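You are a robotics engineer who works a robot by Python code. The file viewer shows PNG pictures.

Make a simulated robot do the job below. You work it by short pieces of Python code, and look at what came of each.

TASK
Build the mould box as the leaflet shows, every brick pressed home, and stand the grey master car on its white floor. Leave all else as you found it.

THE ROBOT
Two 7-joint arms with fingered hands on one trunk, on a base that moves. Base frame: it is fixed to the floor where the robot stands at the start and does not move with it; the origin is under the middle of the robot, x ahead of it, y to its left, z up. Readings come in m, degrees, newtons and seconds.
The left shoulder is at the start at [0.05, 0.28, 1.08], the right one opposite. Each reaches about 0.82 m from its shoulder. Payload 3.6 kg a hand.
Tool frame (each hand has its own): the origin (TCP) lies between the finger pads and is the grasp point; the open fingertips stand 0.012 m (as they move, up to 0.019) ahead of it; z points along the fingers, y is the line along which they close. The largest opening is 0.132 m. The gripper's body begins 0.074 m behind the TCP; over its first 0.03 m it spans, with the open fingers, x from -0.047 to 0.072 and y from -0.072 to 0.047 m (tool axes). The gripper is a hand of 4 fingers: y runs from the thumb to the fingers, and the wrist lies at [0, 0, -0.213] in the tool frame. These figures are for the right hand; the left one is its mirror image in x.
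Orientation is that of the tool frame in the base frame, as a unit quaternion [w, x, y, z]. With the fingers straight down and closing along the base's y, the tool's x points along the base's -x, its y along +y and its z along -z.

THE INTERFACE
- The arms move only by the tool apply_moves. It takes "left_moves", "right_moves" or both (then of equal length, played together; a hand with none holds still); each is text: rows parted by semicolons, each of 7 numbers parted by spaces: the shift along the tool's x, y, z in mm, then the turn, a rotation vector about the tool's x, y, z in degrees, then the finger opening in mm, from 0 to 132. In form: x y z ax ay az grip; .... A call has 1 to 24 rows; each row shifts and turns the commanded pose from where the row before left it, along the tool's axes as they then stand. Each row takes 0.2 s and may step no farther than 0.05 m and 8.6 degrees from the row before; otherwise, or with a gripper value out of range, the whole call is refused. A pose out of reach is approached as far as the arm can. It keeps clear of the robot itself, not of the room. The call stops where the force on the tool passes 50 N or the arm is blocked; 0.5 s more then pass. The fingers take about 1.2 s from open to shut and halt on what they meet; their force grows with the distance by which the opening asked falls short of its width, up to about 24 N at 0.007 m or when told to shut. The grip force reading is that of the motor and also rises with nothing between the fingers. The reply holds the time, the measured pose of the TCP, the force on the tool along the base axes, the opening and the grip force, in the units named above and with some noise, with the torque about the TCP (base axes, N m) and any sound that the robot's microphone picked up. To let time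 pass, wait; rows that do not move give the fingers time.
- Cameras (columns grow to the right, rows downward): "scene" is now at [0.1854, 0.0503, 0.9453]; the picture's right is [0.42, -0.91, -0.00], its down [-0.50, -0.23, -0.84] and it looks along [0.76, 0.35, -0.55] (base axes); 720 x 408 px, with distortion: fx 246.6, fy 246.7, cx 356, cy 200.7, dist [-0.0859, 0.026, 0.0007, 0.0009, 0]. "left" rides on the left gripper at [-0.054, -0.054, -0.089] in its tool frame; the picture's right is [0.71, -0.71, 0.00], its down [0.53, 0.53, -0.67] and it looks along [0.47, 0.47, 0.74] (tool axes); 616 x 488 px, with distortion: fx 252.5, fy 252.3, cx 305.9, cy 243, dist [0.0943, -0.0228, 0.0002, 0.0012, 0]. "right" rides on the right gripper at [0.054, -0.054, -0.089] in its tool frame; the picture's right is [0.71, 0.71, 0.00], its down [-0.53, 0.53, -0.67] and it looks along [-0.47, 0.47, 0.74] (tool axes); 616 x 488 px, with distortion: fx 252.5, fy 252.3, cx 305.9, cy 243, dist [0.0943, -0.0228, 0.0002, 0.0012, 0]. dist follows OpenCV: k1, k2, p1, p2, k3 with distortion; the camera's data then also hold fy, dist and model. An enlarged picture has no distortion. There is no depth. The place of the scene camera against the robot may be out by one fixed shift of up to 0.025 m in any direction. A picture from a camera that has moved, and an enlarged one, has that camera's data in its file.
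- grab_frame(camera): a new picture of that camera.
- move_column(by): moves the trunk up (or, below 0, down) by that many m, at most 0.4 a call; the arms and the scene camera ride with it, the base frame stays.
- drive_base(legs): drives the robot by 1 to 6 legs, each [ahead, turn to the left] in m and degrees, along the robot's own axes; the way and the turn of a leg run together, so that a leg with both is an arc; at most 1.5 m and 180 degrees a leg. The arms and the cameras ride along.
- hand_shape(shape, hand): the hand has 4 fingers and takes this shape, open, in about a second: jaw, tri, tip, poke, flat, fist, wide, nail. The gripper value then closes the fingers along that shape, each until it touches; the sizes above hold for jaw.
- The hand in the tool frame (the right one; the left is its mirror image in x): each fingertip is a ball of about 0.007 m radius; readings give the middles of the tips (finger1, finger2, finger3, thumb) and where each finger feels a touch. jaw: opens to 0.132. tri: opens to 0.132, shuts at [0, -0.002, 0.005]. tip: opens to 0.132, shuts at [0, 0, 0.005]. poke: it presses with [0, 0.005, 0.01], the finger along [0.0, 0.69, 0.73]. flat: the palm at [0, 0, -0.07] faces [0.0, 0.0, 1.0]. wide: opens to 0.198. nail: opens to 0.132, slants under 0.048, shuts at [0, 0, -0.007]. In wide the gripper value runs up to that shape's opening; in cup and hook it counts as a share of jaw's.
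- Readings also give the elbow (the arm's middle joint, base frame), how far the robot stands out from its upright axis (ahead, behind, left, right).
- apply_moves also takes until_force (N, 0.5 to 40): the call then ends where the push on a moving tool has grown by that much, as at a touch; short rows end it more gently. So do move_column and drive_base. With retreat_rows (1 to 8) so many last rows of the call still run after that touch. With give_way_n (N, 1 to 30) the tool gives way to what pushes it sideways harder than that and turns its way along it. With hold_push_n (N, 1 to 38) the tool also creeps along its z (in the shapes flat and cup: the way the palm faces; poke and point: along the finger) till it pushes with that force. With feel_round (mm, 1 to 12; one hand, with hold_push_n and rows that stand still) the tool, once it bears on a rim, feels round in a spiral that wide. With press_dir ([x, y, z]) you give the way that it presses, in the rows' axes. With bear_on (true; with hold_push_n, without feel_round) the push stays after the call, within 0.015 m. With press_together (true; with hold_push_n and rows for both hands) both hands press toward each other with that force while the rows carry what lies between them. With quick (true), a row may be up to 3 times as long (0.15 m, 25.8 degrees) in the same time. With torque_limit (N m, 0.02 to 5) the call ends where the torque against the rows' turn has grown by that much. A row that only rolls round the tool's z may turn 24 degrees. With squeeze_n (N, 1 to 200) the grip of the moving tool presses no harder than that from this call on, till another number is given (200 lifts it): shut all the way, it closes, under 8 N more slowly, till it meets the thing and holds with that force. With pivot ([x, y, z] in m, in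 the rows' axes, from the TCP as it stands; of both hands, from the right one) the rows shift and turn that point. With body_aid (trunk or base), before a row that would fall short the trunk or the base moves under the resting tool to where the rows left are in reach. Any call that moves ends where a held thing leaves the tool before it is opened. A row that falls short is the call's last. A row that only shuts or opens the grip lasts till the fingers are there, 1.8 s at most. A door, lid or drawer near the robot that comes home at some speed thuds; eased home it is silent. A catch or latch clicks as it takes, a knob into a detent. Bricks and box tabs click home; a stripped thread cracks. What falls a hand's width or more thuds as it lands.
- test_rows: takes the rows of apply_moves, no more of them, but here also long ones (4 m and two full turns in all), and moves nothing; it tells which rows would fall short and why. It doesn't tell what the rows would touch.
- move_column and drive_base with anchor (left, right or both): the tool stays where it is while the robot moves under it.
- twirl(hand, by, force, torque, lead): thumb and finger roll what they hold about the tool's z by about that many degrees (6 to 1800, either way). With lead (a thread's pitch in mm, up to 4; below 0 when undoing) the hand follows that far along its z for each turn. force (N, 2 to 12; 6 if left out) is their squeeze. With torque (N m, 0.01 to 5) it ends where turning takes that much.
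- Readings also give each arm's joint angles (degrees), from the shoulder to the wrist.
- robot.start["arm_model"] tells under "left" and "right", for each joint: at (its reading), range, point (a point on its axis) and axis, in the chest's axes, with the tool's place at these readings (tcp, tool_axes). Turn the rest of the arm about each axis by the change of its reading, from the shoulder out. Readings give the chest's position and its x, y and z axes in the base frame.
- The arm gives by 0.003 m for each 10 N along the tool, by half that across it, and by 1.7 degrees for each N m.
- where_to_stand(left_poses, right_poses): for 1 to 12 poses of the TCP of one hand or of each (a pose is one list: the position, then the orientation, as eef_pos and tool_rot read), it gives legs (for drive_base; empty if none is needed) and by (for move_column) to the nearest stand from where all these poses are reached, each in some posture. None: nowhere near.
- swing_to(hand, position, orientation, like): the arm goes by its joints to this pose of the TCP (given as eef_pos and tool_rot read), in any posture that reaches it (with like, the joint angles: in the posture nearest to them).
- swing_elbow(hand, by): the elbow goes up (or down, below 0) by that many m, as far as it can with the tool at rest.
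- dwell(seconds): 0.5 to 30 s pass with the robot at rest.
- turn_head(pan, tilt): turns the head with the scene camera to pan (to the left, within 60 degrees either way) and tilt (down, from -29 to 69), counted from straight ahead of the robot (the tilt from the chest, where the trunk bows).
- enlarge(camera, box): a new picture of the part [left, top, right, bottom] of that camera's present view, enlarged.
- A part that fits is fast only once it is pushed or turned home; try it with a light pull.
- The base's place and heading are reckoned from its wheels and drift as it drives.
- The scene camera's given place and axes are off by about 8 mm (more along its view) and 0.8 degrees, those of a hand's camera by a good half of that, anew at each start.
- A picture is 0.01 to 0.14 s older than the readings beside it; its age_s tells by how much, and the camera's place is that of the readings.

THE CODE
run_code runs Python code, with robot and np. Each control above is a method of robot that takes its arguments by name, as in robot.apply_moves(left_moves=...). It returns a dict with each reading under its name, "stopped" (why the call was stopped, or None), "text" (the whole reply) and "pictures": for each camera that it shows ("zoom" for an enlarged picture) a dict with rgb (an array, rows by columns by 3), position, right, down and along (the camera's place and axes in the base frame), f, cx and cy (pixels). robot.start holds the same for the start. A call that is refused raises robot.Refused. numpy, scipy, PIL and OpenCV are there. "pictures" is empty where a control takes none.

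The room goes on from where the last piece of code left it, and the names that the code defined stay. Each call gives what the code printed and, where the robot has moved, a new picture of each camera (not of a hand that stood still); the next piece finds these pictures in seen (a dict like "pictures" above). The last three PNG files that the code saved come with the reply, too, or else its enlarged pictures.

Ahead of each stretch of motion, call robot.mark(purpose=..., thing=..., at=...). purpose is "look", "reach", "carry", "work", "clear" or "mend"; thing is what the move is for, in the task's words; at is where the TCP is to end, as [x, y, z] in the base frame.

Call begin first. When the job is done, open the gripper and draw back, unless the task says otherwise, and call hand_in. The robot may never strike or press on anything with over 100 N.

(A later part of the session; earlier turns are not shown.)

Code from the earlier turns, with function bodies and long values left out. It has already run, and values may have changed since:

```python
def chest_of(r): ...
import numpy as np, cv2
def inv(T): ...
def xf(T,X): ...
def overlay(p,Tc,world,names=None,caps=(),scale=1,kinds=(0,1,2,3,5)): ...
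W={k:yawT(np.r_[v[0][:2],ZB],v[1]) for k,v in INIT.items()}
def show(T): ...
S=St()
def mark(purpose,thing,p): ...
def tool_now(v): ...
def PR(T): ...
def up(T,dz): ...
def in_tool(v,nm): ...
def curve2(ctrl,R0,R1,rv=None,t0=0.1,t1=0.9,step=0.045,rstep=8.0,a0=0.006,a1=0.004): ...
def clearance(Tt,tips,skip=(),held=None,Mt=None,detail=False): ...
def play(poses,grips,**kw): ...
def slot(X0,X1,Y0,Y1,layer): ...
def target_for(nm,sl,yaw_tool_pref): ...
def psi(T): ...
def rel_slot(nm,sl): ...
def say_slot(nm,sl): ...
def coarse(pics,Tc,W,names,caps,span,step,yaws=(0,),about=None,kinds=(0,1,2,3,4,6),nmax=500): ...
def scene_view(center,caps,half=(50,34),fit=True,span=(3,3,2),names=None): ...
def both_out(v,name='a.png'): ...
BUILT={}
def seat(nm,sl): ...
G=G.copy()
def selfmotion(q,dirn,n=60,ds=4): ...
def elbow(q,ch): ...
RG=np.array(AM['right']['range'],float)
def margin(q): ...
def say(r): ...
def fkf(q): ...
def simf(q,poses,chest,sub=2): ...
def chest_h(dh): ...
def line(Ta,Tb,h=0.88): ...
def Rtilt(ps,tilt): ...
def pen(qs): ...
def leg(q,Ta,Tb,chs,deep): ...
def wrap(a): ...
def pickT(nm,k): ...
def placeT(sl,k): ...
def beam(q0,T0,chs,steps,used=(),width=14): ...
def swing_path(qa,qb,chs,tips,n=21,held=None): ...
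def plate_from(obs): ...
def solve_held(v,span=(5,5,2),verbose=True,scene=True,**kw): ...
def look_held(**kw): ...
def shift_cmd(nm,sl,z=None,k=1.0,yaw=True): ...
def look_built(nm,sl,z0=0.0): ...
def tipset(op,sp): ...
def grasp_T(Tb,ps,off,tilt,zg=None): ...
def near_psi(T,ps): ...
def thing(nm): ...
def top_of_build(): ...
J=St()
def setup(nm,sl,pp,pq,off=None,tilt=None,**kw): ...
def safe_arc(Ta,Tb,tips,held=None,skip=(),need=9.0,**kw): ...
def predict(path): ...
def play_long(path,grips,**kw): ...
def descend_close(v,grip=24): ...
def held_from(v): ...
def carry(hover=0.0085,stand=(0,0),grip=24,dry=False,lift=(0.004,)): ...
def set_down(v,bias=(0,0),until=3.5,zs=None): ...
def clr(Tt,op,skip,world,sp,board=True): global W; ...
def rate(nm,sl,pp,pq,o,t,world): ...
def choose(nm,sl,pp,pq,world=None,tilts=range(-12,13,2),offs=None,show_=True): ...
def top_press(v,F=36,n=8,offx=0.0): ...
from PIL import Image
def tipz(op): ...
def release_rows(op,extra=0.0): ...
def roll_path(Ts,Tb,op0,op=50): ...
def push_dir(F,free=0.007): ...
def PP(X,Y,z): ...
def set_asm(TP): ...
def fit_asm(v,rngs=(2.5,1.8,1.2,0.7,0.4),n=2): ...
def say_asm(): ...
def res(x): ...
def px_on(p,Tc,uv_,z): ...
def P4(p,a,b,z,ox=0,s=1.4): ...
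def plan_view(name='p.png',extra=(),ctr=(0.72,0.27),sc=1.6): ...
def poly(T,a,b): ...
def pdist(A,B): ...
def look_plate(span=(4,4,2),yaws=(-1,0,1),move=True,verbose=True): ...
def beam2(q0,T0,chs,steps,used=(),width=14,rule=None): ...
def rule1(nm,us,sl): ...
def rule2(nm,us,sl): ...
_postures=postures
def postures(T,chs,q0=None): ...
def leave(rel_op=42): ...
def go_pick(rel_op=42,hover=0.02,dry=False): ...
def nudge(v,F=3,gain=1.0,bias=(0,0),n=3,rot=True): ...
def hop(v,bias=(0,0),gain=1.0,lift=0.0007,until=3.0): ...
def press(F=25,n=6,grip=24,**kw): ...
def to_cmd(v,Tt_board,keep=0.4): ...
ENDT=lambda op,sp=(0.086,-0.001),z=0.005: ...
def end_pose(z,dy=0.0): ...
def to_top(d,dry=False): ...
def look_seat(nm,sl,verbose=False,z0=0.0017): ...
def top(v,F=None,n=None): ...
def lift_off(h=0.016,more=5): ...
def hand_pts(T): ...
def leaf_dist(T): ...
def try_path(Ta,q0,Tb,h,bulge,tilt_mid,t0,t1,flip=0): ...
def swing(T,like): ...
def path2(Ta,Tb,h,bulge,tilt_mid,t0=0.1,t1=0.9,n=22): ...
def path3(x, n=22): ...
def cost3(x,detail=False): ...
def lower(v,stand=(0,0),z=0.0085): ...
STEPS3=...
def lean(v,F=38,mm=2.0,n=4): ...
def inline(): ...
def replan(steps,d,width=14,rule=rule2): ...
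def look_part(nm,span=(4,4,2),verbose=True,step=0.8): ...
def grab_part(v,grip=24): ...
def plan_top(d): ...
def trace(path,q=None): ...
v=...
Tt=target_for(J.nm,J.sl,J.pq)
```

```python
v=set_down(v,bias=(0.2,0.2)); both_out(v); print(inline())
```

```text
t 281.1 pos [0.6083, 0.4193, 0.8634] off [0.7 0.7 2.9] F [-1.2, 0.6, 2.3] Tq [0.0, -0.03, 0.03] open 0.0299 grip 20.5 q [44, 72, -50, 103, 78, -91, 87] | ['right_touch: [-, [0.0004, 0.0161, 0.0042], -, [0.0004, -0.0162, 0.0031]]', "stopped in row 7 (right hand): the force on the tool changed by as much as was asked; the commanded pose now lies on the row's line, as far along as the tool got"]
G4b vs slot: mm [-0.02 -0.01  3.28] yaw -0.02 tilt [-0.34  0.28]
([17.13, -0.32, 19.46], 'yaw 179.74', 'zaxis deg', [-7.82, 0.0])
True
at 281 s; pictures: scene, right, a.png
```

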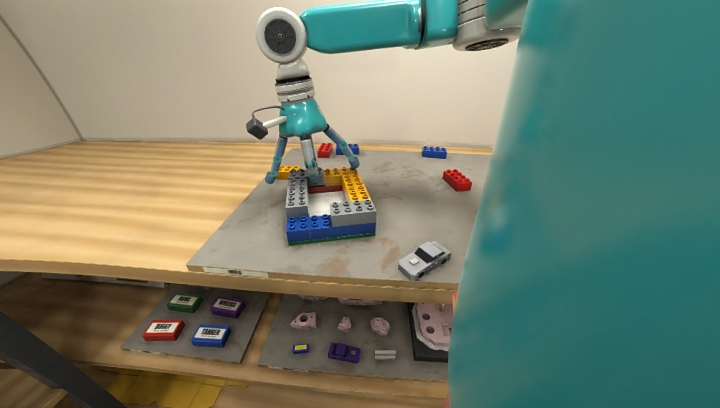

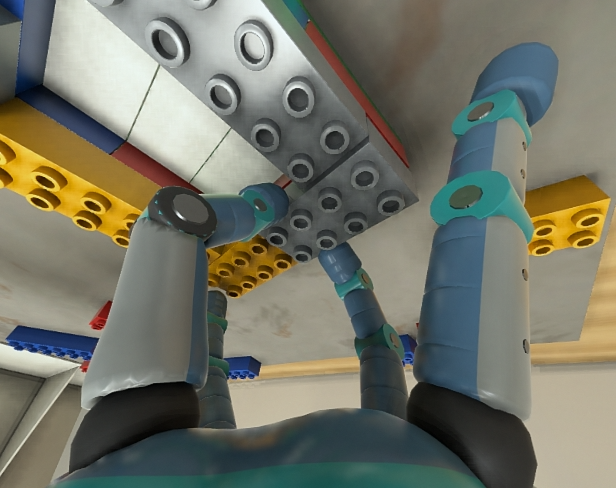

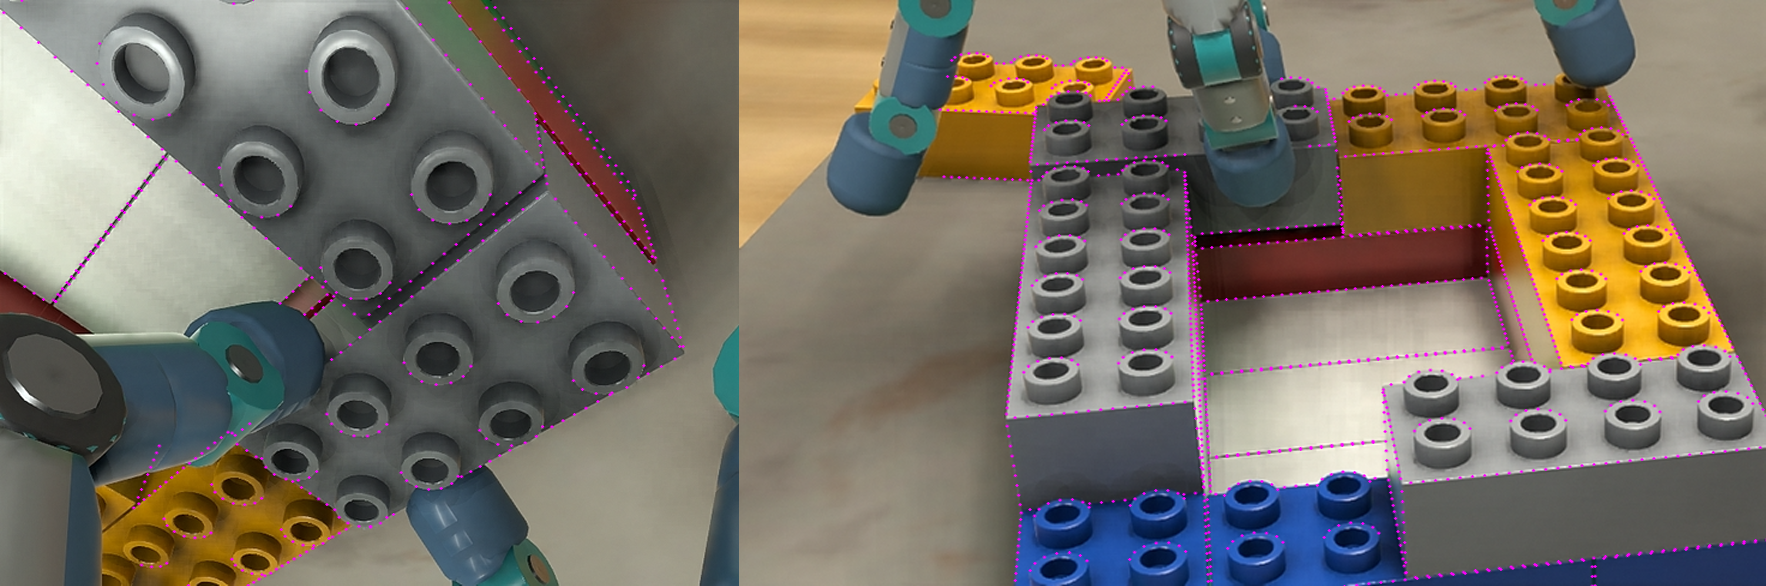

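```python
v=to_top(90)
if v and inline(): v=top(v,F=31)
both_out(v)
```

```text
top press psi 126.9 tilt 1.5 idle clear 1.2
([45, 76, -50, 104, 83, -83, -6], 'least margin 24 (j6)', 'err 0.1') [(5.4, 'G4b'), (9.1, 'G4b'), (9.6, 'G6'), (10.5, 'G6'), (7.3, 'G4b'), (5.4, 'G4b'), (5.8, 'G4b'), (5.0, 'G4b'), (4.7, 'G4b')]
t 284.7 pos [0.6004, 0.4299, 0.8802] off [ 0.6 -0.6  0.4] F [-0.3, 0.1, 0.8] Tq [0.0, -0.01, 0.05] open 0.0207 grip 0.1 q [44, 75, -48, 104, 83, -84, -6] | []
G4b vs slot: mm [ 0.18 -0.18  3.16] yaw 0.04 tilt [-0.66  0.65]
tool over slot [ 1.4 -0.9 41.3]
t 285.6 pos [0.5999, 0.4301, 0.8742] off [-0.5  1.5 -0.6] F [0.3, -0.3, 0.1] Tq [0.0, 0.03, 0.0] open 0.021 grip 0.0 q [43, 75, -49, 104, 82, -84, -5] | []
t 287.5 pos [0.6009, 0.4297, 0.8662] off [ 0.5  1.1 -8.6] F [-0.3, 2.4, 27.9] Tq [0.05, -0.05, 0.0] open 0.0245 grip 12.2 q [42, 75, -49, 104, 81, -82, -6] | ['right_mean force: [0.44, 1.47, 20.38]', 'right_touch: [-, [-0.0008, 0.0106, 0.008], -, [0.0, -0.01, 0.0072]]', 'heard: click']
t 287.5 open 0.0245 grip 12.2 tips [[83.9, -0.1, 0.4], [0.2, 13.3, 2.1], [-84.8, 0.8, -0.6], [0.1, -11.4, 1.2]] touch [None, [-0.0008, 0.0106, 0.008], None, [0.0, -0.01, 0.0072]]
G4b vs slot: mm [ 0.21 -0.16 -0.18] yaw -0.02 tilt [-0.27  0.19]
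tool over slot [-0.3 -0.3 27.3]
at 287 s; pictures: scene, right, a.png
```

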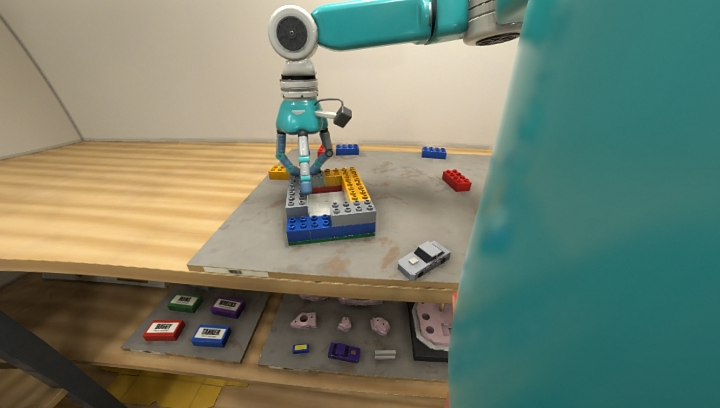

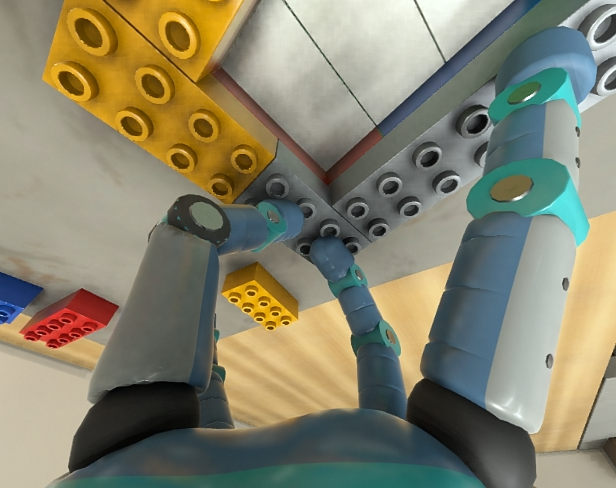

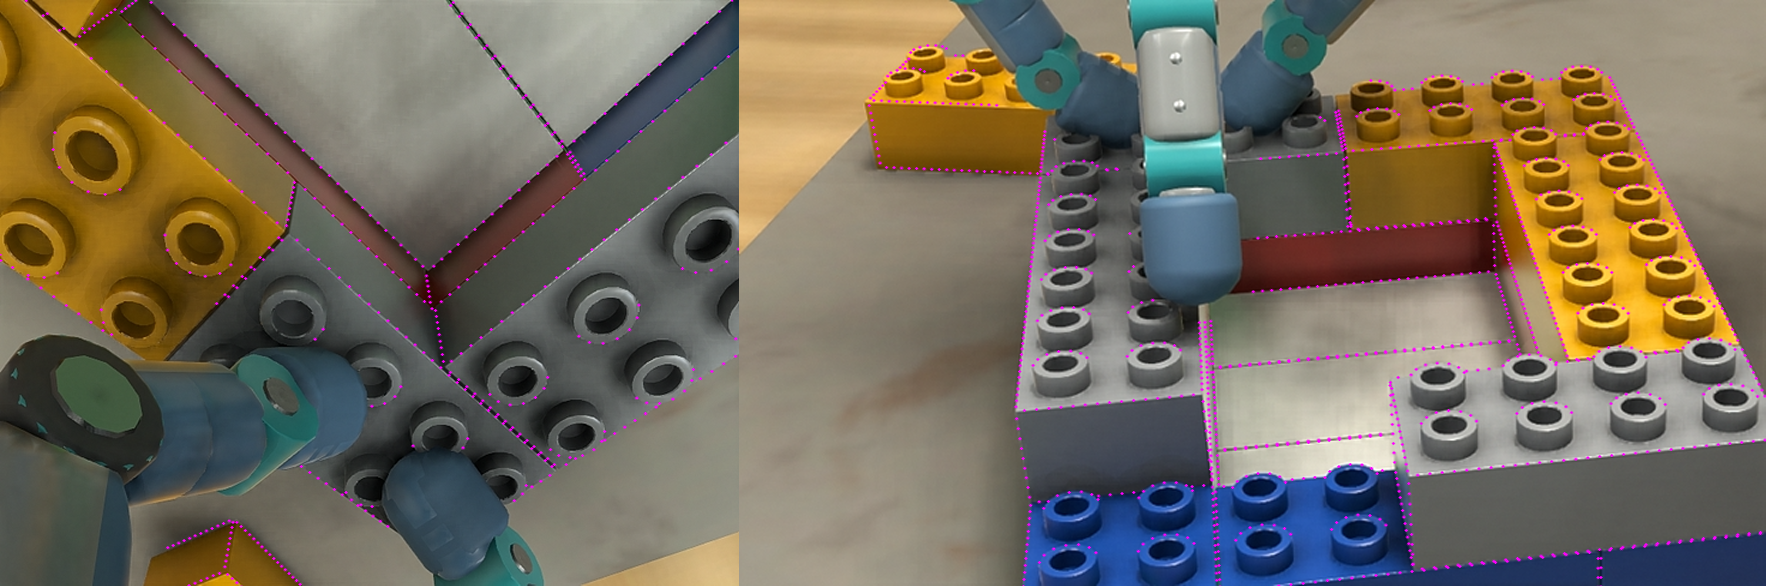

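```python
seat(J.nm,J.sl); v=lift_off(h=0.014,more=5)
setup('Y4a',(8,10,0,4,1),22,38,off=-0.013,tilt=-10); print(rate(J.nm,J.slt,J.pp,J.pq,-13,-10,W))
v=go_pick()
if v: v=grab_part(v)
if v: v=carry(hover=0.0095,stand=(-0.005,0.005))
```

```text
t 288.6 pos [0.6002, 0.4299, 0.8826] off [-0.7  0.2  0.4] F [0.3, -0.7, 0.0] Tq [-0.01, 0.01, -0.01] open 0.026 grip 0.1 q [44, 76, -48, 105, 83, -85, -5] | []
t 288.6 open 0.026 grip 0.1 tips [[96.7, 0.1, -8.4], [0.3, 20.0, 4.0], [-95.4, 0.0, -8.4], [-0.9, -19.4, 4.4]] touch None
plate [584.6 374.1 816. ] yaw 36.6 slopes [0. 0.] corners [(0, 0, 0.0), (0, 8, 0.0), (10, 0, 0.0), (10, 8, 0.0)]
tool over slot [ 0.6 -0.8 43.8]
(9.689999999999998, {'pick': (4.3, 'board', 0), 'down': (3.7, 'G4a', 2), 'home': (-1.2, 'G4a', 2), 'off': (0.6, 'G4a', 2)})
arc h 0.894 clear 18.8 rows 15 ([54, 54, -52, 62, 73, -93, 79], 'least margin 18 (j6)', 'err 0.1')
t 292.0 pos [0.654, 0.5181, 0.8542] off [ 0.5 -0.5 -0.5] F [0.3, -0.7, -0.1] Tq [-0.01, 0.03, 0.02] open 0.0412 grip 0.1 q [55, 56, -51, 64, 74, -96, 79] | []
fit px: {'Y4a': (0.27, 320)}
Y4a seen off by [-0.9  0.9 -0.7] yaw -0.20 in tool ([20.91, -2.08, 38.54], 'yaw -179.82', 'zaxis deg', [-10.22, -0.01])
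t 294.2 pos [0.6511, 0.5184, 0.8342] off [-0.1 -0.6 -1. ] F [-0.3, -0.2, -0.6] Tq [-0.04, 0.0, 0.0] open 0.0296 grip 19.1 q [54, 54, -51, 63, 73, -94, 79] | ['right_touch: [-, [0.0002, 0.0155, 0.0037], -, [0.0002, -0.0149, 0.0047]]']
t 294.2 open 0.0296 grip 19.1 tips [[88.2, -0.1, -1.7], [-0.1, 19.7, 3.5], [-87.7, -0.2, -2.8], [0.2, -19.8, 4.5]] touch [None, [0.0002, 0.0155, 0.0037], None, [0.0002, -0.0149, 0.0047]]
fit px: {'Y4a': (0.84, 299)}
Y4a seen off by [-1.9  1.3  1.8] yaw 0.15 in tool ([14.93, -0.02, 18.19], 'yaw -179.96', 'zaxis deg', [-9.77, -0.07])
arc h 0.912 clear 11.3 rows 12 ([40, 64, -51, 123, 72, -99, 111], 'least margin 12 (j6)', 'err 1.0')
t 296.7 pos [0.4982, 0.3446, 0.868] off [-0.3  0.6  0.2] F [0.0, 0.4, -0.7] Tq [0.02, 0.01, 0.02] open 0.0298 grip 19.1 q [44, 66, -53, 125, 76, -98, 113] | ['right_touch: [-, [-0.0002, 0.0161, 0.0045], -, [0.0, -0.0149, 0.0043]]']
t 296.7 open 0.0298 grip 19.1 tips [[74.8, 0.6, 3.5], [-0.1, 19.7, 3.5], [-75.9, -0.8, 3.8], [0.2, -19.8, 4.5]] touch [None, [-0.0002, 0.0161, 0.0045], None, [0.0, -0.0149, 0.0043]]
coarse [ 1. -1.  0.] 0.609 0.766
fit px: {'Y6': (0.32, 410), 'G4a': (0.3, 438), 'B4c': (0.46, 30), 'B4a': (0.3, 10), 'P': (0.06, 148), 'G6': (0.31, 456), 'B6a': (0.28, 98), 'T4b': (0.1, 13), 'T4c': (0.52, 10), 'T4a': (0.17, 36), 'Y4b': (0.43, 75), 'G4b': (0.38, 15), 'R4d': (0.43, 8)}
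fit px: {'Y4a': (0.32, 715)}
held moved by ([0.4, 0.5, -0.4], [0.4, -1.22, -0.38])
vision-cmd ([-1.6, 2.1, -1.2], [-0.08, -0.21, 0.03]) in tool ([14.55, 0.48, 18.62], 'yaw -179.57', 'zaxis deg', [-8.57, -0.47])
Y4a vs slot: mm [7.09 4.45 7.87] yaw -0.35 tilt [1.41 0.52]
at 297 s; pictures: scene, right, a.png
```

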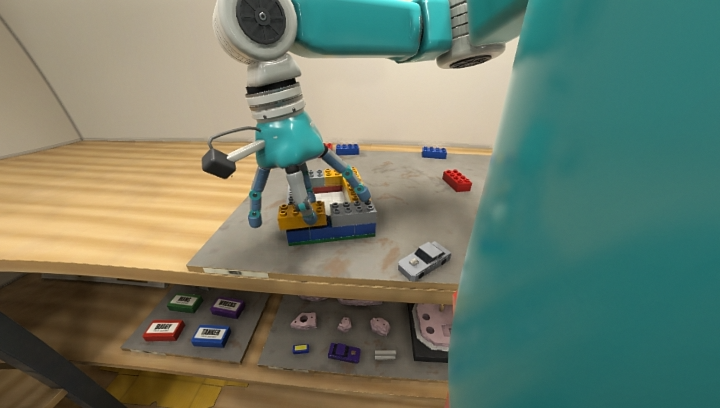

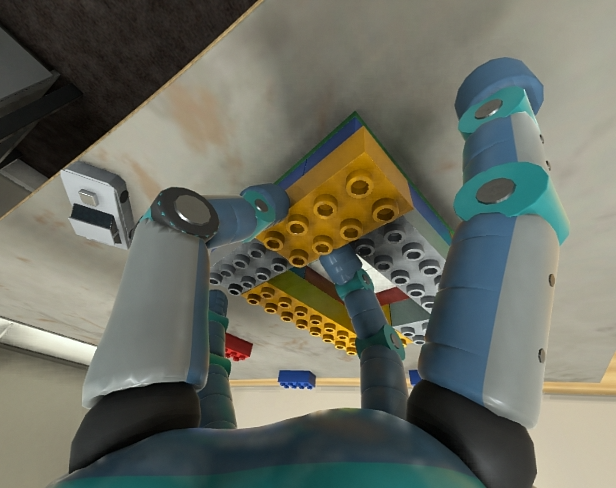

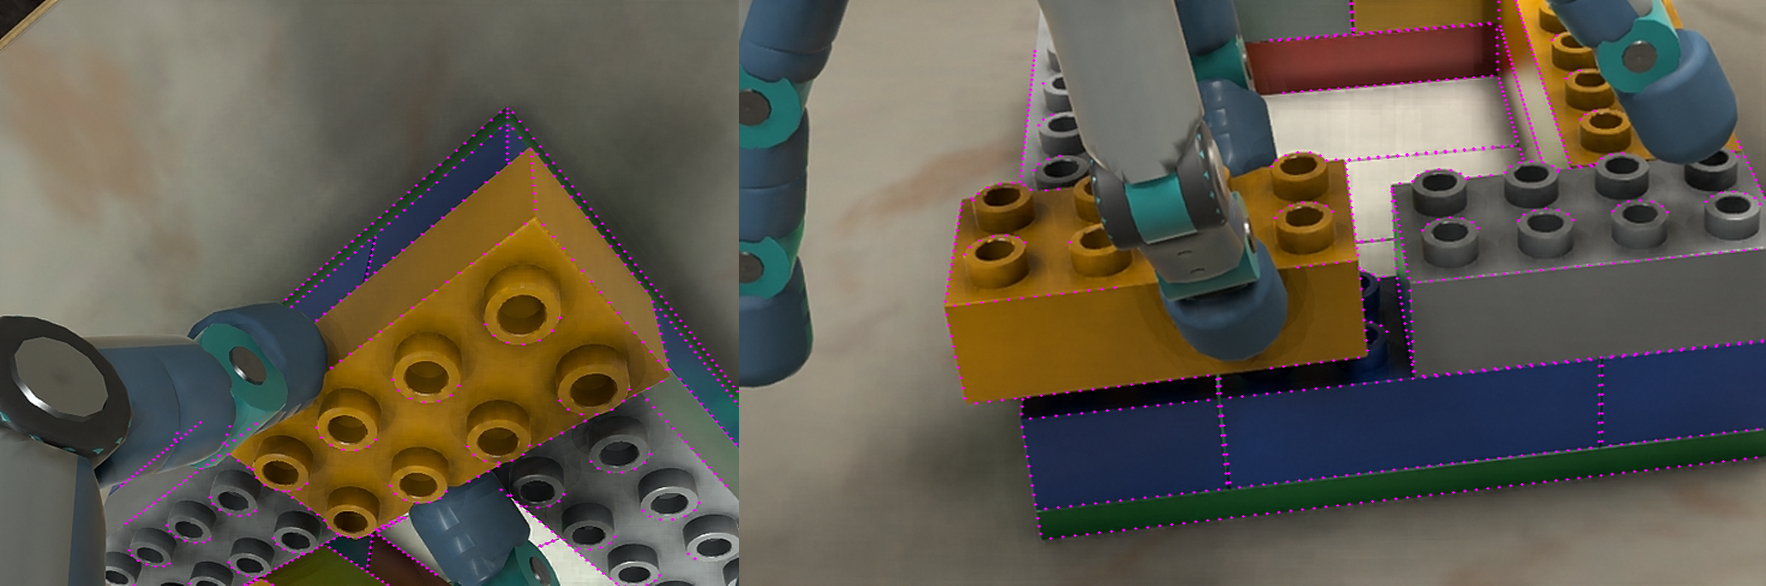

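```python
Tt=target_for(J.nm,J.sl,J.pq); tp=np.array(S.r['right_fingertips']); print(clearance(up(Tt,0.0034),tp,skip=[J.nm],detail=True), clearance(tool_now(v),tp,skip=[J.nm],detail=True))
def set_down(v,bias=(0,0),until=3.5,zs=None,first=None):
    D=rel_slot(J.nm,J.sl); Tt=target_for(J.nm,J.sl,J.pq); Tt[:3,3]+=W['P'][:3,:3]@np.r_[bias,0]*1e-3; Tc_=to_cmd(v,Tt); z0=max(D[2,3],0.0065)
    zs=zs or [z0-0.0003,z0-0.001]+[z for z in (0.0055,0.004,0.0027,0.0014,0.0) if z<z0-0.0018]
    mark('work',thing(J.nm),Tc_[:3,3]); pre=[]
    if first is not None:
        T=up(Tc_,z0); T[:3,3]+=G[:3,:3]@W['P'][:3,:3]@np.r_[first,0]*1e-3; pre=[PR(T)]
    r=play(pre+[PR(up(Tc_,z)) for z in zs],S.grip,until_force=until)
    v=look_held(span=(3,3,2),hspan=(.6,.6,.6),hyaws=(0,),verbose=False); say_slot(J.nm,J.sl); print(in_tool(v,J.nm)); return v
v=set_down(v,bias=(-0.2,0.2),first=(-3,2)); both_out(v); print(inline())
```

```text
[(1.9, 'G4a', 2), (5.0, 'G6', 1), (10.6, 'B4c', 3)] [(1.0, 'G6', 1), (8.3, 'G4a', 2), (14.5, 'B4c', 1)]
t 299.0 pos [0.5049, 0.3416, 0.8621] off [-1.5  0.3  2.3] F [-0.1, -0.8, 2.4] Tq [0.02, -0.01, -0.06] open 0.0298 grip 20.0 q [42, 68, -52, 125, 76, -96, 111] | ['right_touch: [-, [0.0001, 0.0163, 0.0037], -, [0.0003, -0.0152, 0.0044]]', "stopped in row 8 (right hand): the force on the tool changed by as much as was asked; the commanded pose now lies on the row's line, as far along as the tool got"]
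Y4a vs slot: mm [-0.04  0.03  3.33] yaw -0.11 tilt [-0.17  0.08]
([14.45, 0.63, 18.29], 'yaw -179.31', 'zaxis deg', [-8.73, -0.55])
True
at 299 s; pictures: scene, right, a.png
```

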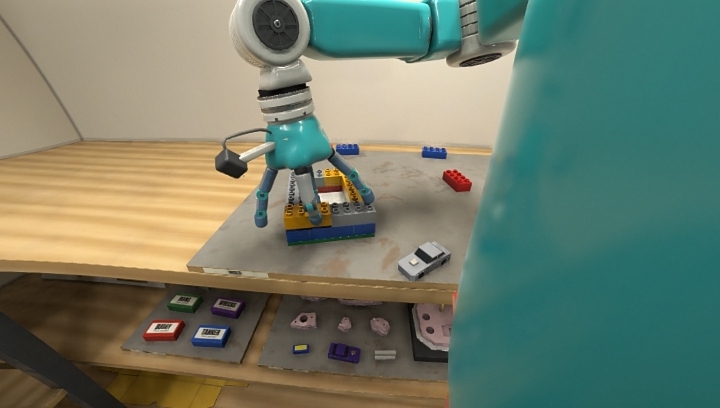

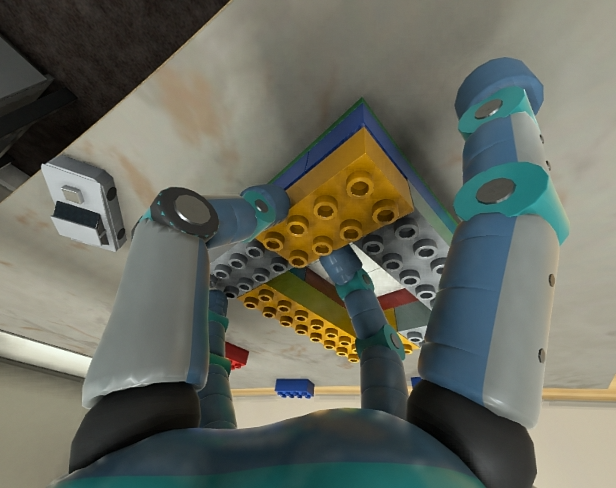

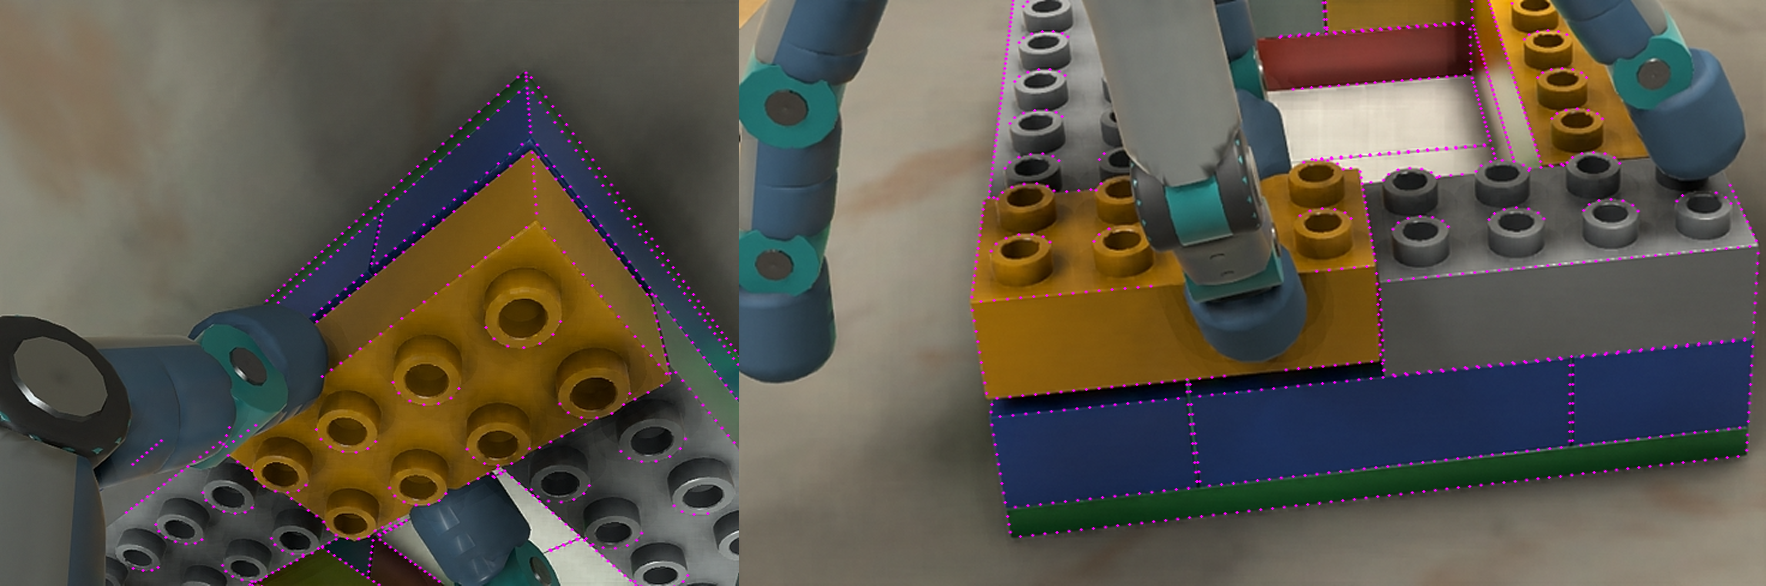

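```python
v=to_top(90)
if v and inline(): v=top(v,F=31)
both_out(v)
```

```text
top press psi 126.3 tilt -1.5 idle clear 1.2
([45, 74, -55, 130, 74, -86, 23], 'least margin 14 (j4)', 'err 0.1') [(4.1, 'Y4a'), (8.2, 'Y4a'), (9.3, 'G6'), (8.7, 'G6'), (7.3, 'Y4a'), (5.4, 'Y4a'), (5.8, 'Y4a'), (5.0, 'Y4a'), (4.7, 'Y4a')]
t 302.4 pos [0.5004, 0.354, 0.8792] off [ 1.3  1.3 -0.6] F [-0.8, -0.6, -1.0] Tq [-0.02, 0.0, 0.0] open 0.0201 grip 0.0 q [45, 74, -54, 130, 75, -86, 23] | []
Y4a vs slot: mm [ 0.04 -0.04  3.29] yaw -0.10 tilt [-0.31  0.09]
tool over slot [ 2.3 -1.7 41.6]
t 303.1 pos [0.4995, 0.351, 0.8744] off [-0.3  0.4  0.4] F [0.0, -0.1, -0.2] Tq [0.0, 0.0, 0.01] open 0.0201 grip 0.2 q [44, 74, -54, 131, 74, -86, 23] | ['right_touch: [-, [0.004, 0.0215, 0.0103], -, -]']
t 305.0 pos [0.4997, 0.3502, 0.8654] off [-0.1 -0.4 -8.6] F [2.6, 1.4, 28.9] Tq [-0.08, 0.02, 0.1] open 0.0256 grip 15.8 q [43, 74, -55, 130, 72, -85, 23] | ['right_mean force: [1.28, 0.53, 21.3]', 'right_touch: [-, [0.0019, 0.011, 0.0075], -, [0.0031, -0.0099, 0.0079]]', 'heard: click']
t 305.0 open 0.0256 grip 15.8 tips [[84.1, -0.6, 0.3], [-0.3, 13.3, 1.0], [-79.4, 0.0, 1.3], [-0.2, -10.1, 1.2]] touch [None, [0.0019, 0.011, 0.0075], None, [0.0031, -0.0099, 0.0079]]
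Y4a vs slot: mm [ 0.06 -0.01 -0.09] yaw -0.09 tilt [ 0.08 -0.38]
tool over slot [-0.6  0.2 27.1]
at 305 s; pictures: scene, right, a.png
```

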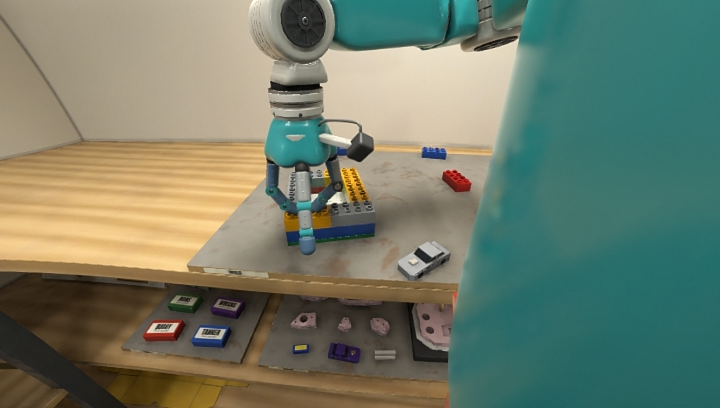

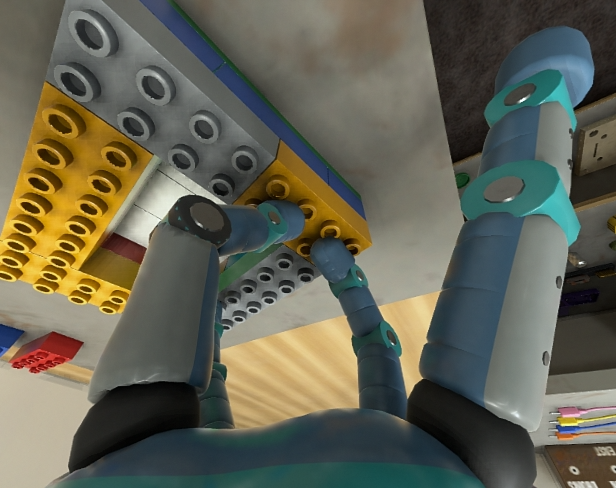

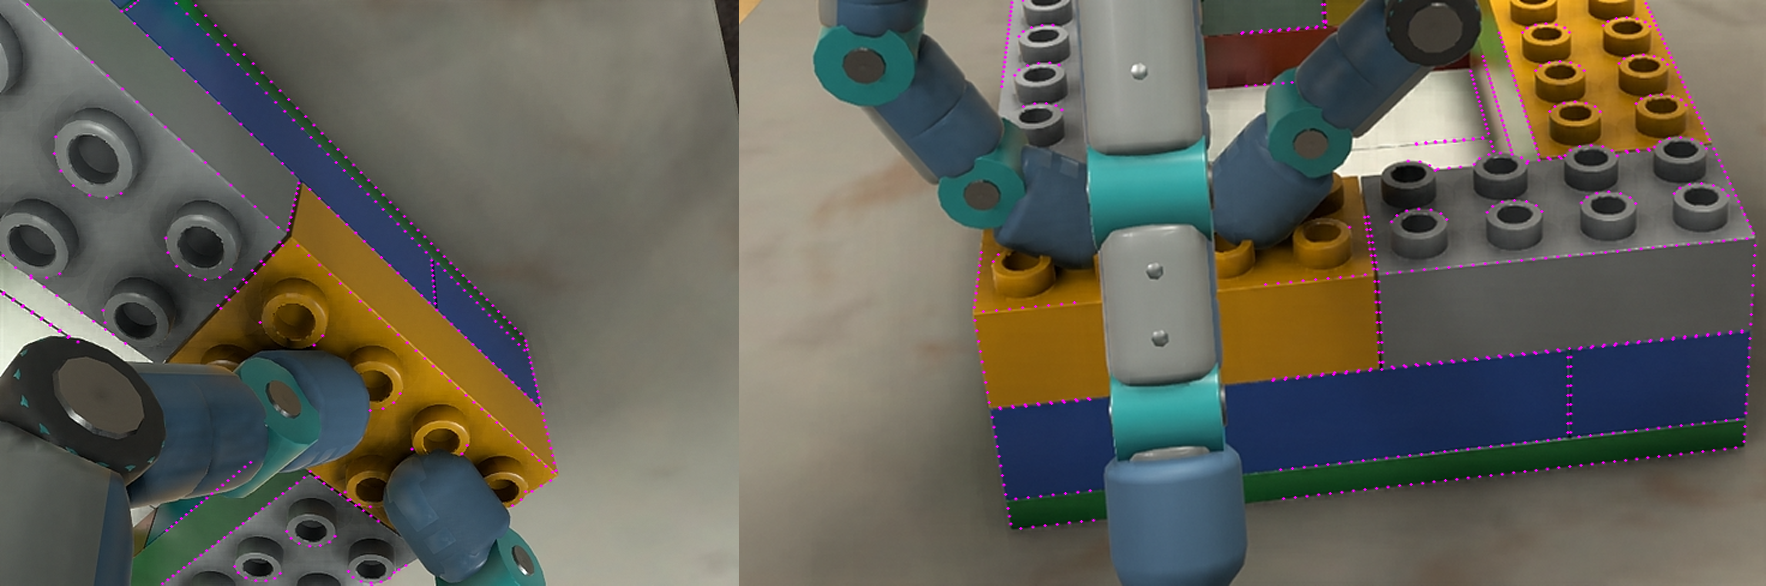

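```python
seat(J.nm,J.sl); v=lift_off(h=0.014,more=5)
setup('R4c',(0,4,6,8,2),127,128); print(rate(J.nm,J.slt,J.pp,J.pq,0,0,W))
b=replan(STEPS3[6:],0)
go_pick(dry=True)
Image.fromarray(overlay(v['full'],v['Tc'],W,caps=v['caps'],scale=1.2,kinds=(0,1,2,3))).save('a.png')
```

```text
t 306.0 pos [0.5006, 0.3497, 0.8812] off [ 0.9 -0.5 -0.2] F [-0.1, 0.9, 0.7] Tq [0.0, 0.01, 0.01] open 0.0258 grip 0.1 q [44, 74, -54, 131, 75, -86, 23] | []
t 306.0 open 0.0258 grip 0.1 tips [[95.5, 0.2, -8.5], [0.4, 20.2, 5.3], [-95.2, -0.4, -9.3], [0.1, -20.4, 6.1]] touch None
plate [587.  372.4 816. ] yaw 36.2 slopes [0. 0.] corners [(0, 0, 0.0), (0, 8, 0.0), (10, 0, 0.0), (10, 8, 0.0)]
tool over slot [ 0.6  0.8 42.4]
R4c (0, 4, 6, 8, 2) 126 126 off 0 tilt 0 score 14.5 {'pick': (10.5, 'board', 0), 'down': (9.2, 'Y4b', 1), 'home': (4.0, 'Y4b', 1), 'off': (5.9, 'Y4b', 1)}
(14.5, {'pick': (10.5, 'board', 0), 'down': (9.2, 'Y4b', 1), 'home': (4.0, 'Y4b', 1), 'off': (5.9, 'Y4b', 1)})
Traceback (most recent call last):
  File "code188", line 3, in <module>
    b=replan(STEPS3[6:],0)
  File "code167", line 5, in replan
    b=beam2(q0,Te,chs,steps,used=tuple(BUILT)+(J.nm,),width=width,rule=rule); print('roll',d,q0.round(),round(b[0]))
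IndexError: list index out of range
at 306 s; pictures: scene, right, 1233_zoom.png, 1234_zoom.png, 1235_zoom.png
```

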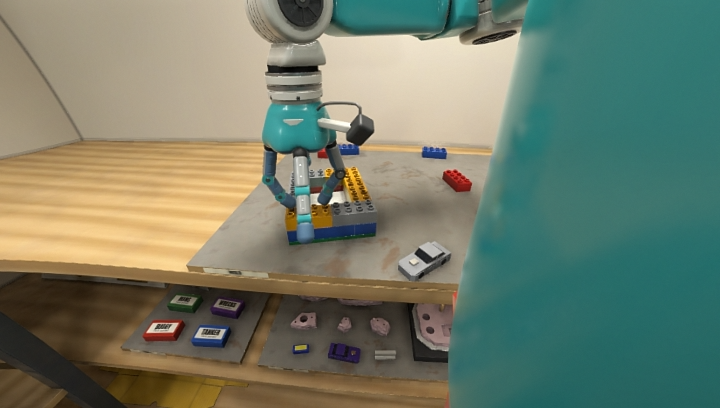

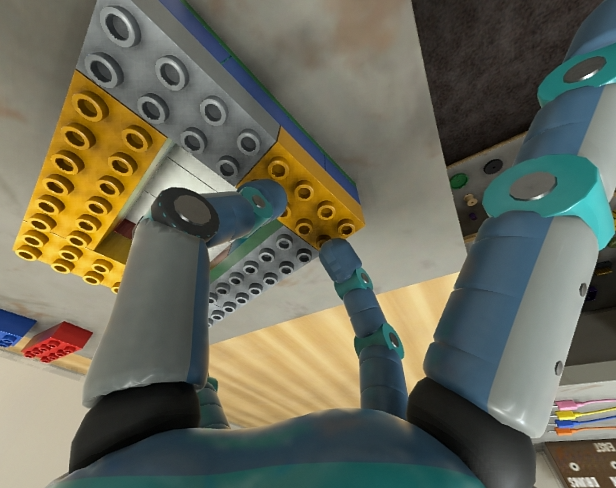

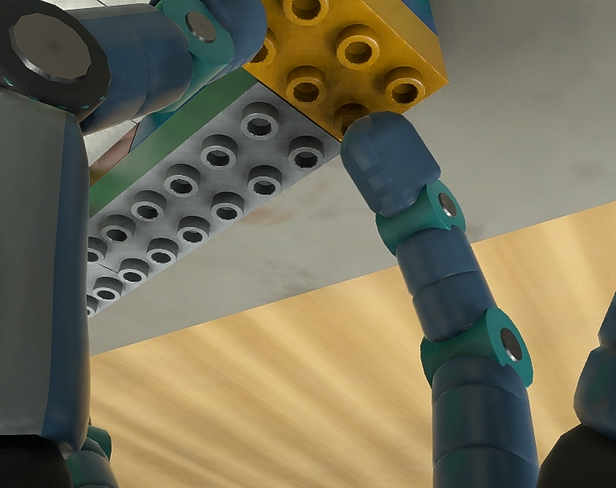

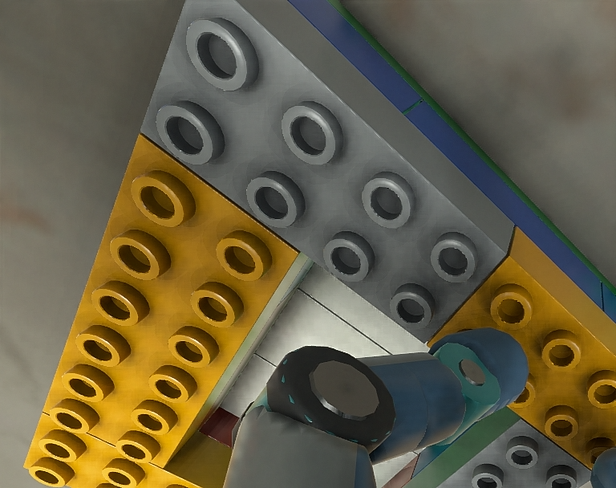

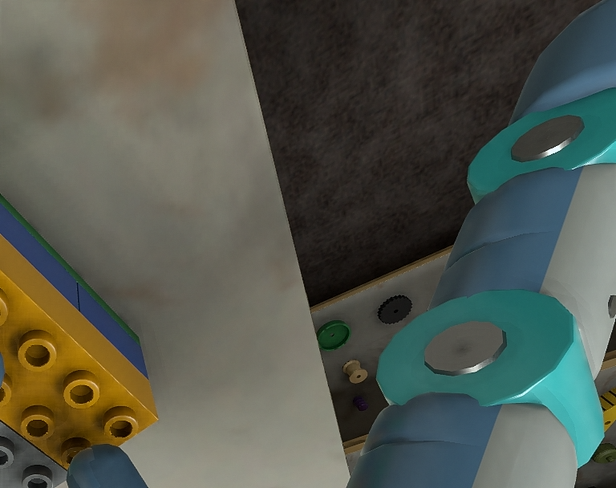

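```python
sv_=scene_view(W['R4c'][:3,3]*.5+W['B4d'][:3,3]*.5,[],half=(45,32),names=['B4d','R4c'],fit=False)
old=W['R4c'].copy(); u=dict(sv_,names=['B4d','R4c']); D,s_=coarse(u['pics'],u['Tc'],W,['B4d','R4c'],[],(5,5,2),0.8); print(show(D),s_)
Image.fromarray(overlay(u['pics'][0],inv(D)@u['Tc'],W,scale=1.5,kinds=(0,1,2,3))).save('a.png')
J.nm='Y4a'; b=replan(STEPS3[6:],0); J.nm='R4c'
go_pick(dry=True)
```

```text
([-3.4, -1.0, 1.2], [0.0, 0.0, 0.0]) 0.7934395469200225
roll 0 [ 44.  74. -54. 131.  75. -86.  23.] 814
   (0, 4, 6, 8, 2) ('R4c', 127, 127, [20, 118, -75, 112, 106, -32, -46], [33, 92, -48, 117, 85, -72, -6], 59, 44)
   (4, 10, 6, 8, 2) ('B6b', 154, 127, [44, 125, -121, 101, 141, -24, -126], [14, 84, -26, 132, 77, -83, 8], 46, 152, 'roll', 90)
   (0, 2, 2, 6, 2) ('B4b', -148, -143, [52, 58, -40, 26, 74, -81, -153], [30, 76, -34, 109, 78, -87, -97], 72, 26)
   (8, 10, 2, 6, 2) ('R4b', 113, 37, [52, 55, -36, 34, 63, -79, -43], [18, 63, -22, 133, 69, -104, 103], 38, 31)
   (6, 10, 0, 2, 2) ('B4d', 15, 127, [-1, 75, 4, 58, 76, -84, 38], [31, 61, -32, 124, 70, -101, 14], 37, 48, 'roll', -90)
   (0, 6, 0, 2, 2) ('R6b', 25, 127, [-41, 56, 47, 80, 68, -90, 16], [31, 63, -28, 110, 70, -99, -1], 110, 115, 'roll', 90)
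arc h 0.893 clear 15.7 rows 10 ([18, 118, -74, 112, 107, -31, -47], 'least margin 9 (j4)', 'err 1.2')
at 306 s; pictures: a.png
```

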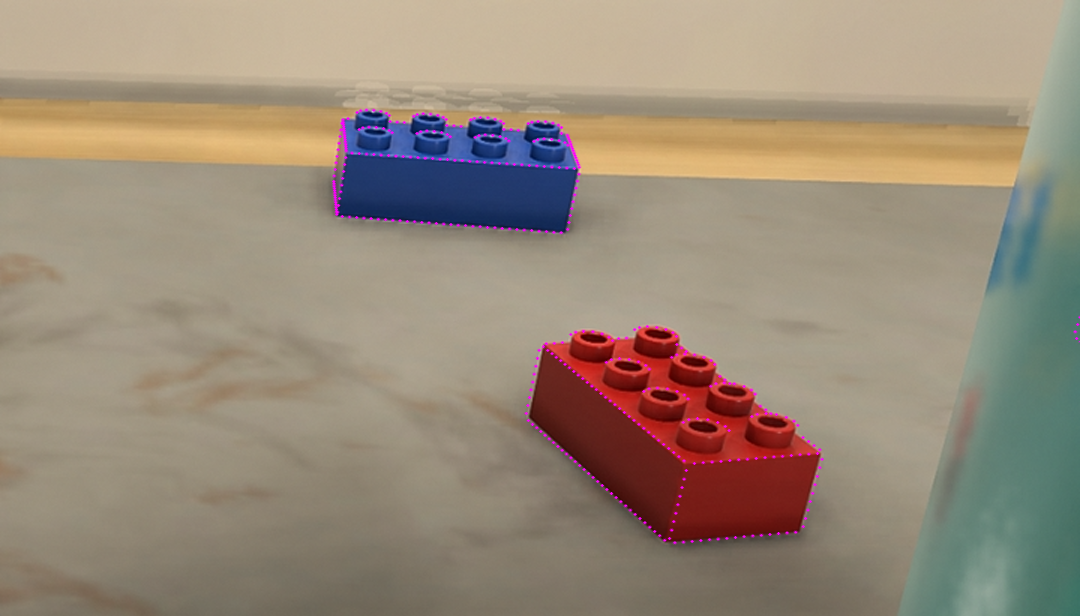

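```python
S.bulge=0.0
def arc(Ta,Tb,ha,hb=None,dyaw=None,**kw):
    """base-frame poses: up from Ta, over (bowed away from the shoulder by S.bulge), down to Tb"""
    hb=ha if hb is None else hb; A,B=Ta[:3,3],Tb[:3,3]
    A2=np.r_[A[:2],ha];B2=np.r_[B[:2],hb]; d=(B2-A2); d[2]=0; n=np.array([-d[1],d[0],0])/max(np.linalg.norm(d),1e-6)
    if n@((A+B)/2-np.array([0.445,0.07,0]))<0: n=-n
    o=n*S.bulge+d*0.15*(S.bulge!=0); o2=n*S.bulge-d*0.15*(S.bulge!=0)
    return curve2([A,A2,A2+o,B2+o2,B2,B],Ta[:3,:3],Tb[:3,:3],**kw)
def legs(nm,sl,pp,pq,off,tilt,b1,b2,q0=None,T0=None,h1=0.895,h2=0.93):
    chs=chest_of(S.r); q0=np.array(S.r['right_joint angles']) if q0 is None else q0; T0=S.cmd if T0 is None else T0; keep=S.bulge
    Tg=G@grasp_T(W[nm],near_psi(W[nm],pp),off,tilt); Tq=G@grasp_T(W['P']@slot(*sl),near_psi(W['P']@slot(*sl),pq),off,tilt)
    S.bulge=b1; p1=arc(T0,up(Tg,0.02),max(h1,T0[2,3]+0.012),a0=0.011,a1=0.008)+[PR(Tg)]; q1,e1=simf(q0,p1,chs)
    S.bulge=b2; p2=arc(up(Tg,0.004),up(Tq,0.009),h2,a0=0.01,a1=0.004)+[PR(Tq)]; q2,e2=simf(q1[-1],p2,chs); S.bulge=keep
    qs=np.vstack([q1,q2]); m=np.minimum(qs-RG[:,0],RG[:,1]-qs).min(0)
    return dict(q1=q1[-1].round().astype(int).tolist(),q2=q2[-1].round().astype(int).tolist(),m=int(m.min()),j=int(m.argmin()+1),e=float(round(max(e1,e2)*1e3,1)),n=(len(p1),len(p2)),jump=int(np.abs(np.diff(qs,axis=0)).max()),Tq=Tq,qe=q2[-1])
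for b1 in (0,0.05,0.1):
    for b2 in (-0.05,0,0.05):
        x=legs('R4c',(0,4,6,8,2),127,128,0,0,b1,b2); print(b1,b2,{k:v_ for k,v_ in x.items() if k not in('Tq','qe')})
```

```text
0 -0.05 {'q1': [18, 118, -74, 112, 107, -32, -47], 'q2': [29, 91, -43, 117, 85, -74, -6], 'm': 8, 'j': 4, 'e': 1.2, 'n': (11, 11), 'jump': 12}
0 0 {'q1': [18, 118, -74, 112, 107, -32, -47], 'q2': [31, 91, -45, 117, 85, -73, -6], 'm': 8, 'j': 4, 'e': 1.2, 'n': (11, 11), 'jump': 12}
0 0.05 {'q1': [18, 118, -74, 112, 107, -32, -47], 'q2': [33, 92, -48, 117, 86, -72, -6], 'm': 8, 'j': 4, 'e': 1.2, 'n': (11, 11), 'jump': 12}
0.05 -0.05 {'q1': [17, 118, -73, 112, 107, -31, -47], 'q2': [28, 90, -41, 117, 84, -75, -6], 'm': 13, 'j': 4, 'e': 1.3, 'n': (11, 11), 'jump': 12}
0.05 0 {'q1': [17, 118, -73, 112, 107, -31, -47], 'q2': [29, 91, -43, 117, 85, -74, -6], 'm': 13, 'j': 4, 'e': 1.1, 'n': (11, 11), 'jump': 11}
0.05 0.05 {'q1': [17, 118, -73, 112, 107, -31, -47], 'q2': [32, 92, -46, 117, 85, -73, -6], 'm': 13, 'j': 4, 'e': 1.1, 'n': (11, 11), 'jump': 11}
0.1 -0.05 {'q1': [15, 118, -71, 112, 107, -31, -47], 'q2': [26, 89, -39, 117, 84, -76, -6], 'm': 14, 'j': 4, 'e': 1.4, 'n': (12, 11), 'jump': 13}
0.1 0 {'q1': [15, 118, -71, 112, 107, -31, -47], 'q2': [28, 90, -41, 117, 85, -75, -6], 'm': 14, 'j': 4, 'e': 1.2, 'n': (12, 11), 'jump': 10}
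0.1 0.05 {'q1': [15, 118, -71, 112, 107, -31, -47], 'q2': [31, 91, -45, 117, 85, -73, -6], 'm': 14, 'j': 4, 'e': 1.1, 'n': (12, 11), 'jump': 9}
at 306 s; pictures: none, as the robot has not moved
```

```python
chs=chest_of(S.r); qn=np.array(S.r['right_joint angles']); print(S.r['right_elbow'])
cands,e=_postures(S.cmd,chs,qn)
for q_ in cands[::4]:
    if -110<q_[2]<-20:
        p,r_,pts,_=fkf(q_); print(q_.round().astype(int).tolist(),(chs[0]+chs[1]@pts[3]).round(3))
for j3 in (-70,-85):
    q_=cands[np.argmin(abs(cands[:,2]-j3))]
    b=beam2(q_,S.cmd,chs,STEPS3[6:],used=tuple(BUILT),width=14,rule=rule2); print(j3,round(b[0]))
    for s_,h_ in zip(STEPS3[6:],b[4]): print('  ',s_[1],h_)
```

```text
[0.7305, 0.1799, 1.1238]
[23, 54, -23, 130, 64, -111, 14] [0.693 0.156 1.003]
[28, 62, -31, 130, 68, -103, 18] [0.712 0.163 1.042]
[34, 69, -40, 131, 72, -95, 21] [0.724 0.171 1.081]
[42, 74, -51, 131, 74, -88, 23] [0.73  0.179 1.116]
[49, 76, -59, 131, 75, -83, 24] [0.731 0.185 1.139]
[58, 79, -70, 132, 77, -77, 26] [0.729 0.193 1.167]
[67, 80, -82, 132, 78, -72, 27] [0.725 0.201 1.192]
[77, 80, -94, 132, 79, -67, 28] [0.719 0.21  1.216]
[86, 79, -105, 132, 79, -62, 29] [0.71  0.218 1.239]
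-70 497
   (0, 4, 6, 8, 2) ('R4c', 127, 127, [40, 117, -93, 112, 102, -34, -45], [51, 95, -71, 118, 88, -65, -5], 25, 42)
   (4, 10, 6, 8, 2) ('B6b', 154, 127, [58, 127, -130, 101, 130, -27, -118], [41, 95, -60, 134, 80, -69, 11], 40, 38, 'roll', 90)
   (0, 2, 2, 6, 2) ('B4b', -148, -143, [57, 61, -62, 26, 94, -76, -152], [50, 85, -63, 110, 86, -73, -95], 70, 22)
   (8, 10, 2, 6, 2) ('R4b', 113, -143, [59, 59, -63, 35, 85, -72, -41], [49, 84, -64, 134, 77, -76, -68], 38, 29)
   (6, 10, 0, 2, 2) ('B4d', -165, 127, [34, 96, -77, 60, 124, -57, -147], [55, 76, -66, 125, 79, -79, 20], 26, 39, 'roll', -90)
   (0, 6, 0, 2, 2) ('R6b', 25, 127, [49, 115, -126, 80, 158, -35, -12], [58, 78, -68, 111, 84, -75, 4], 92, 36, 'roll', -90)
-85 657
   (0, 4, 6, 8, 2) ('R4c', 127, 127, [55, 118, -108, 112, 100, -36, -44], [66, 96, -88, 118, 89, -61, -5], 20, 45)
   (4, 10, 6, 8, 2) ('B6b', 154, 127, [71, 131, -138, 100, 119, -33, -111], [59, 96, -81, 134, 80, -64, 12], 68, 36, 'roll', -90)
   (0, 2, 2, 6, 2) ('B4b', 32, 37, [60, 62, -76, 26, 105, -74, 27], [63, 87, -80, 110, 89, -67, 85], 70, 16)
   (8, 10, 2, 6, 2) ('R4b', -67, 37, [63, 60, -79, 35, 98, -67, 139], [64, 86, -82, 135, 78, -69, 113], 37, 24)
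   (6, 10, 0, 2, 2) ('B4d', 15, 127, [48, 96, -96, 60, 131, -54, 30], [69, 78, -83, 126, 81, -70, 22], 25, 31, 'roll', -90)
   (0, 6, 0, 2, 2) ('R6b', 25, 127, [70, 117, -143, 79, 149, -37, -7], [71, 80, -86, 111, 88, -68, 5], 231, 54, 'roll', -90)
at 306 s; pictures: none, as the robot has not moved
```

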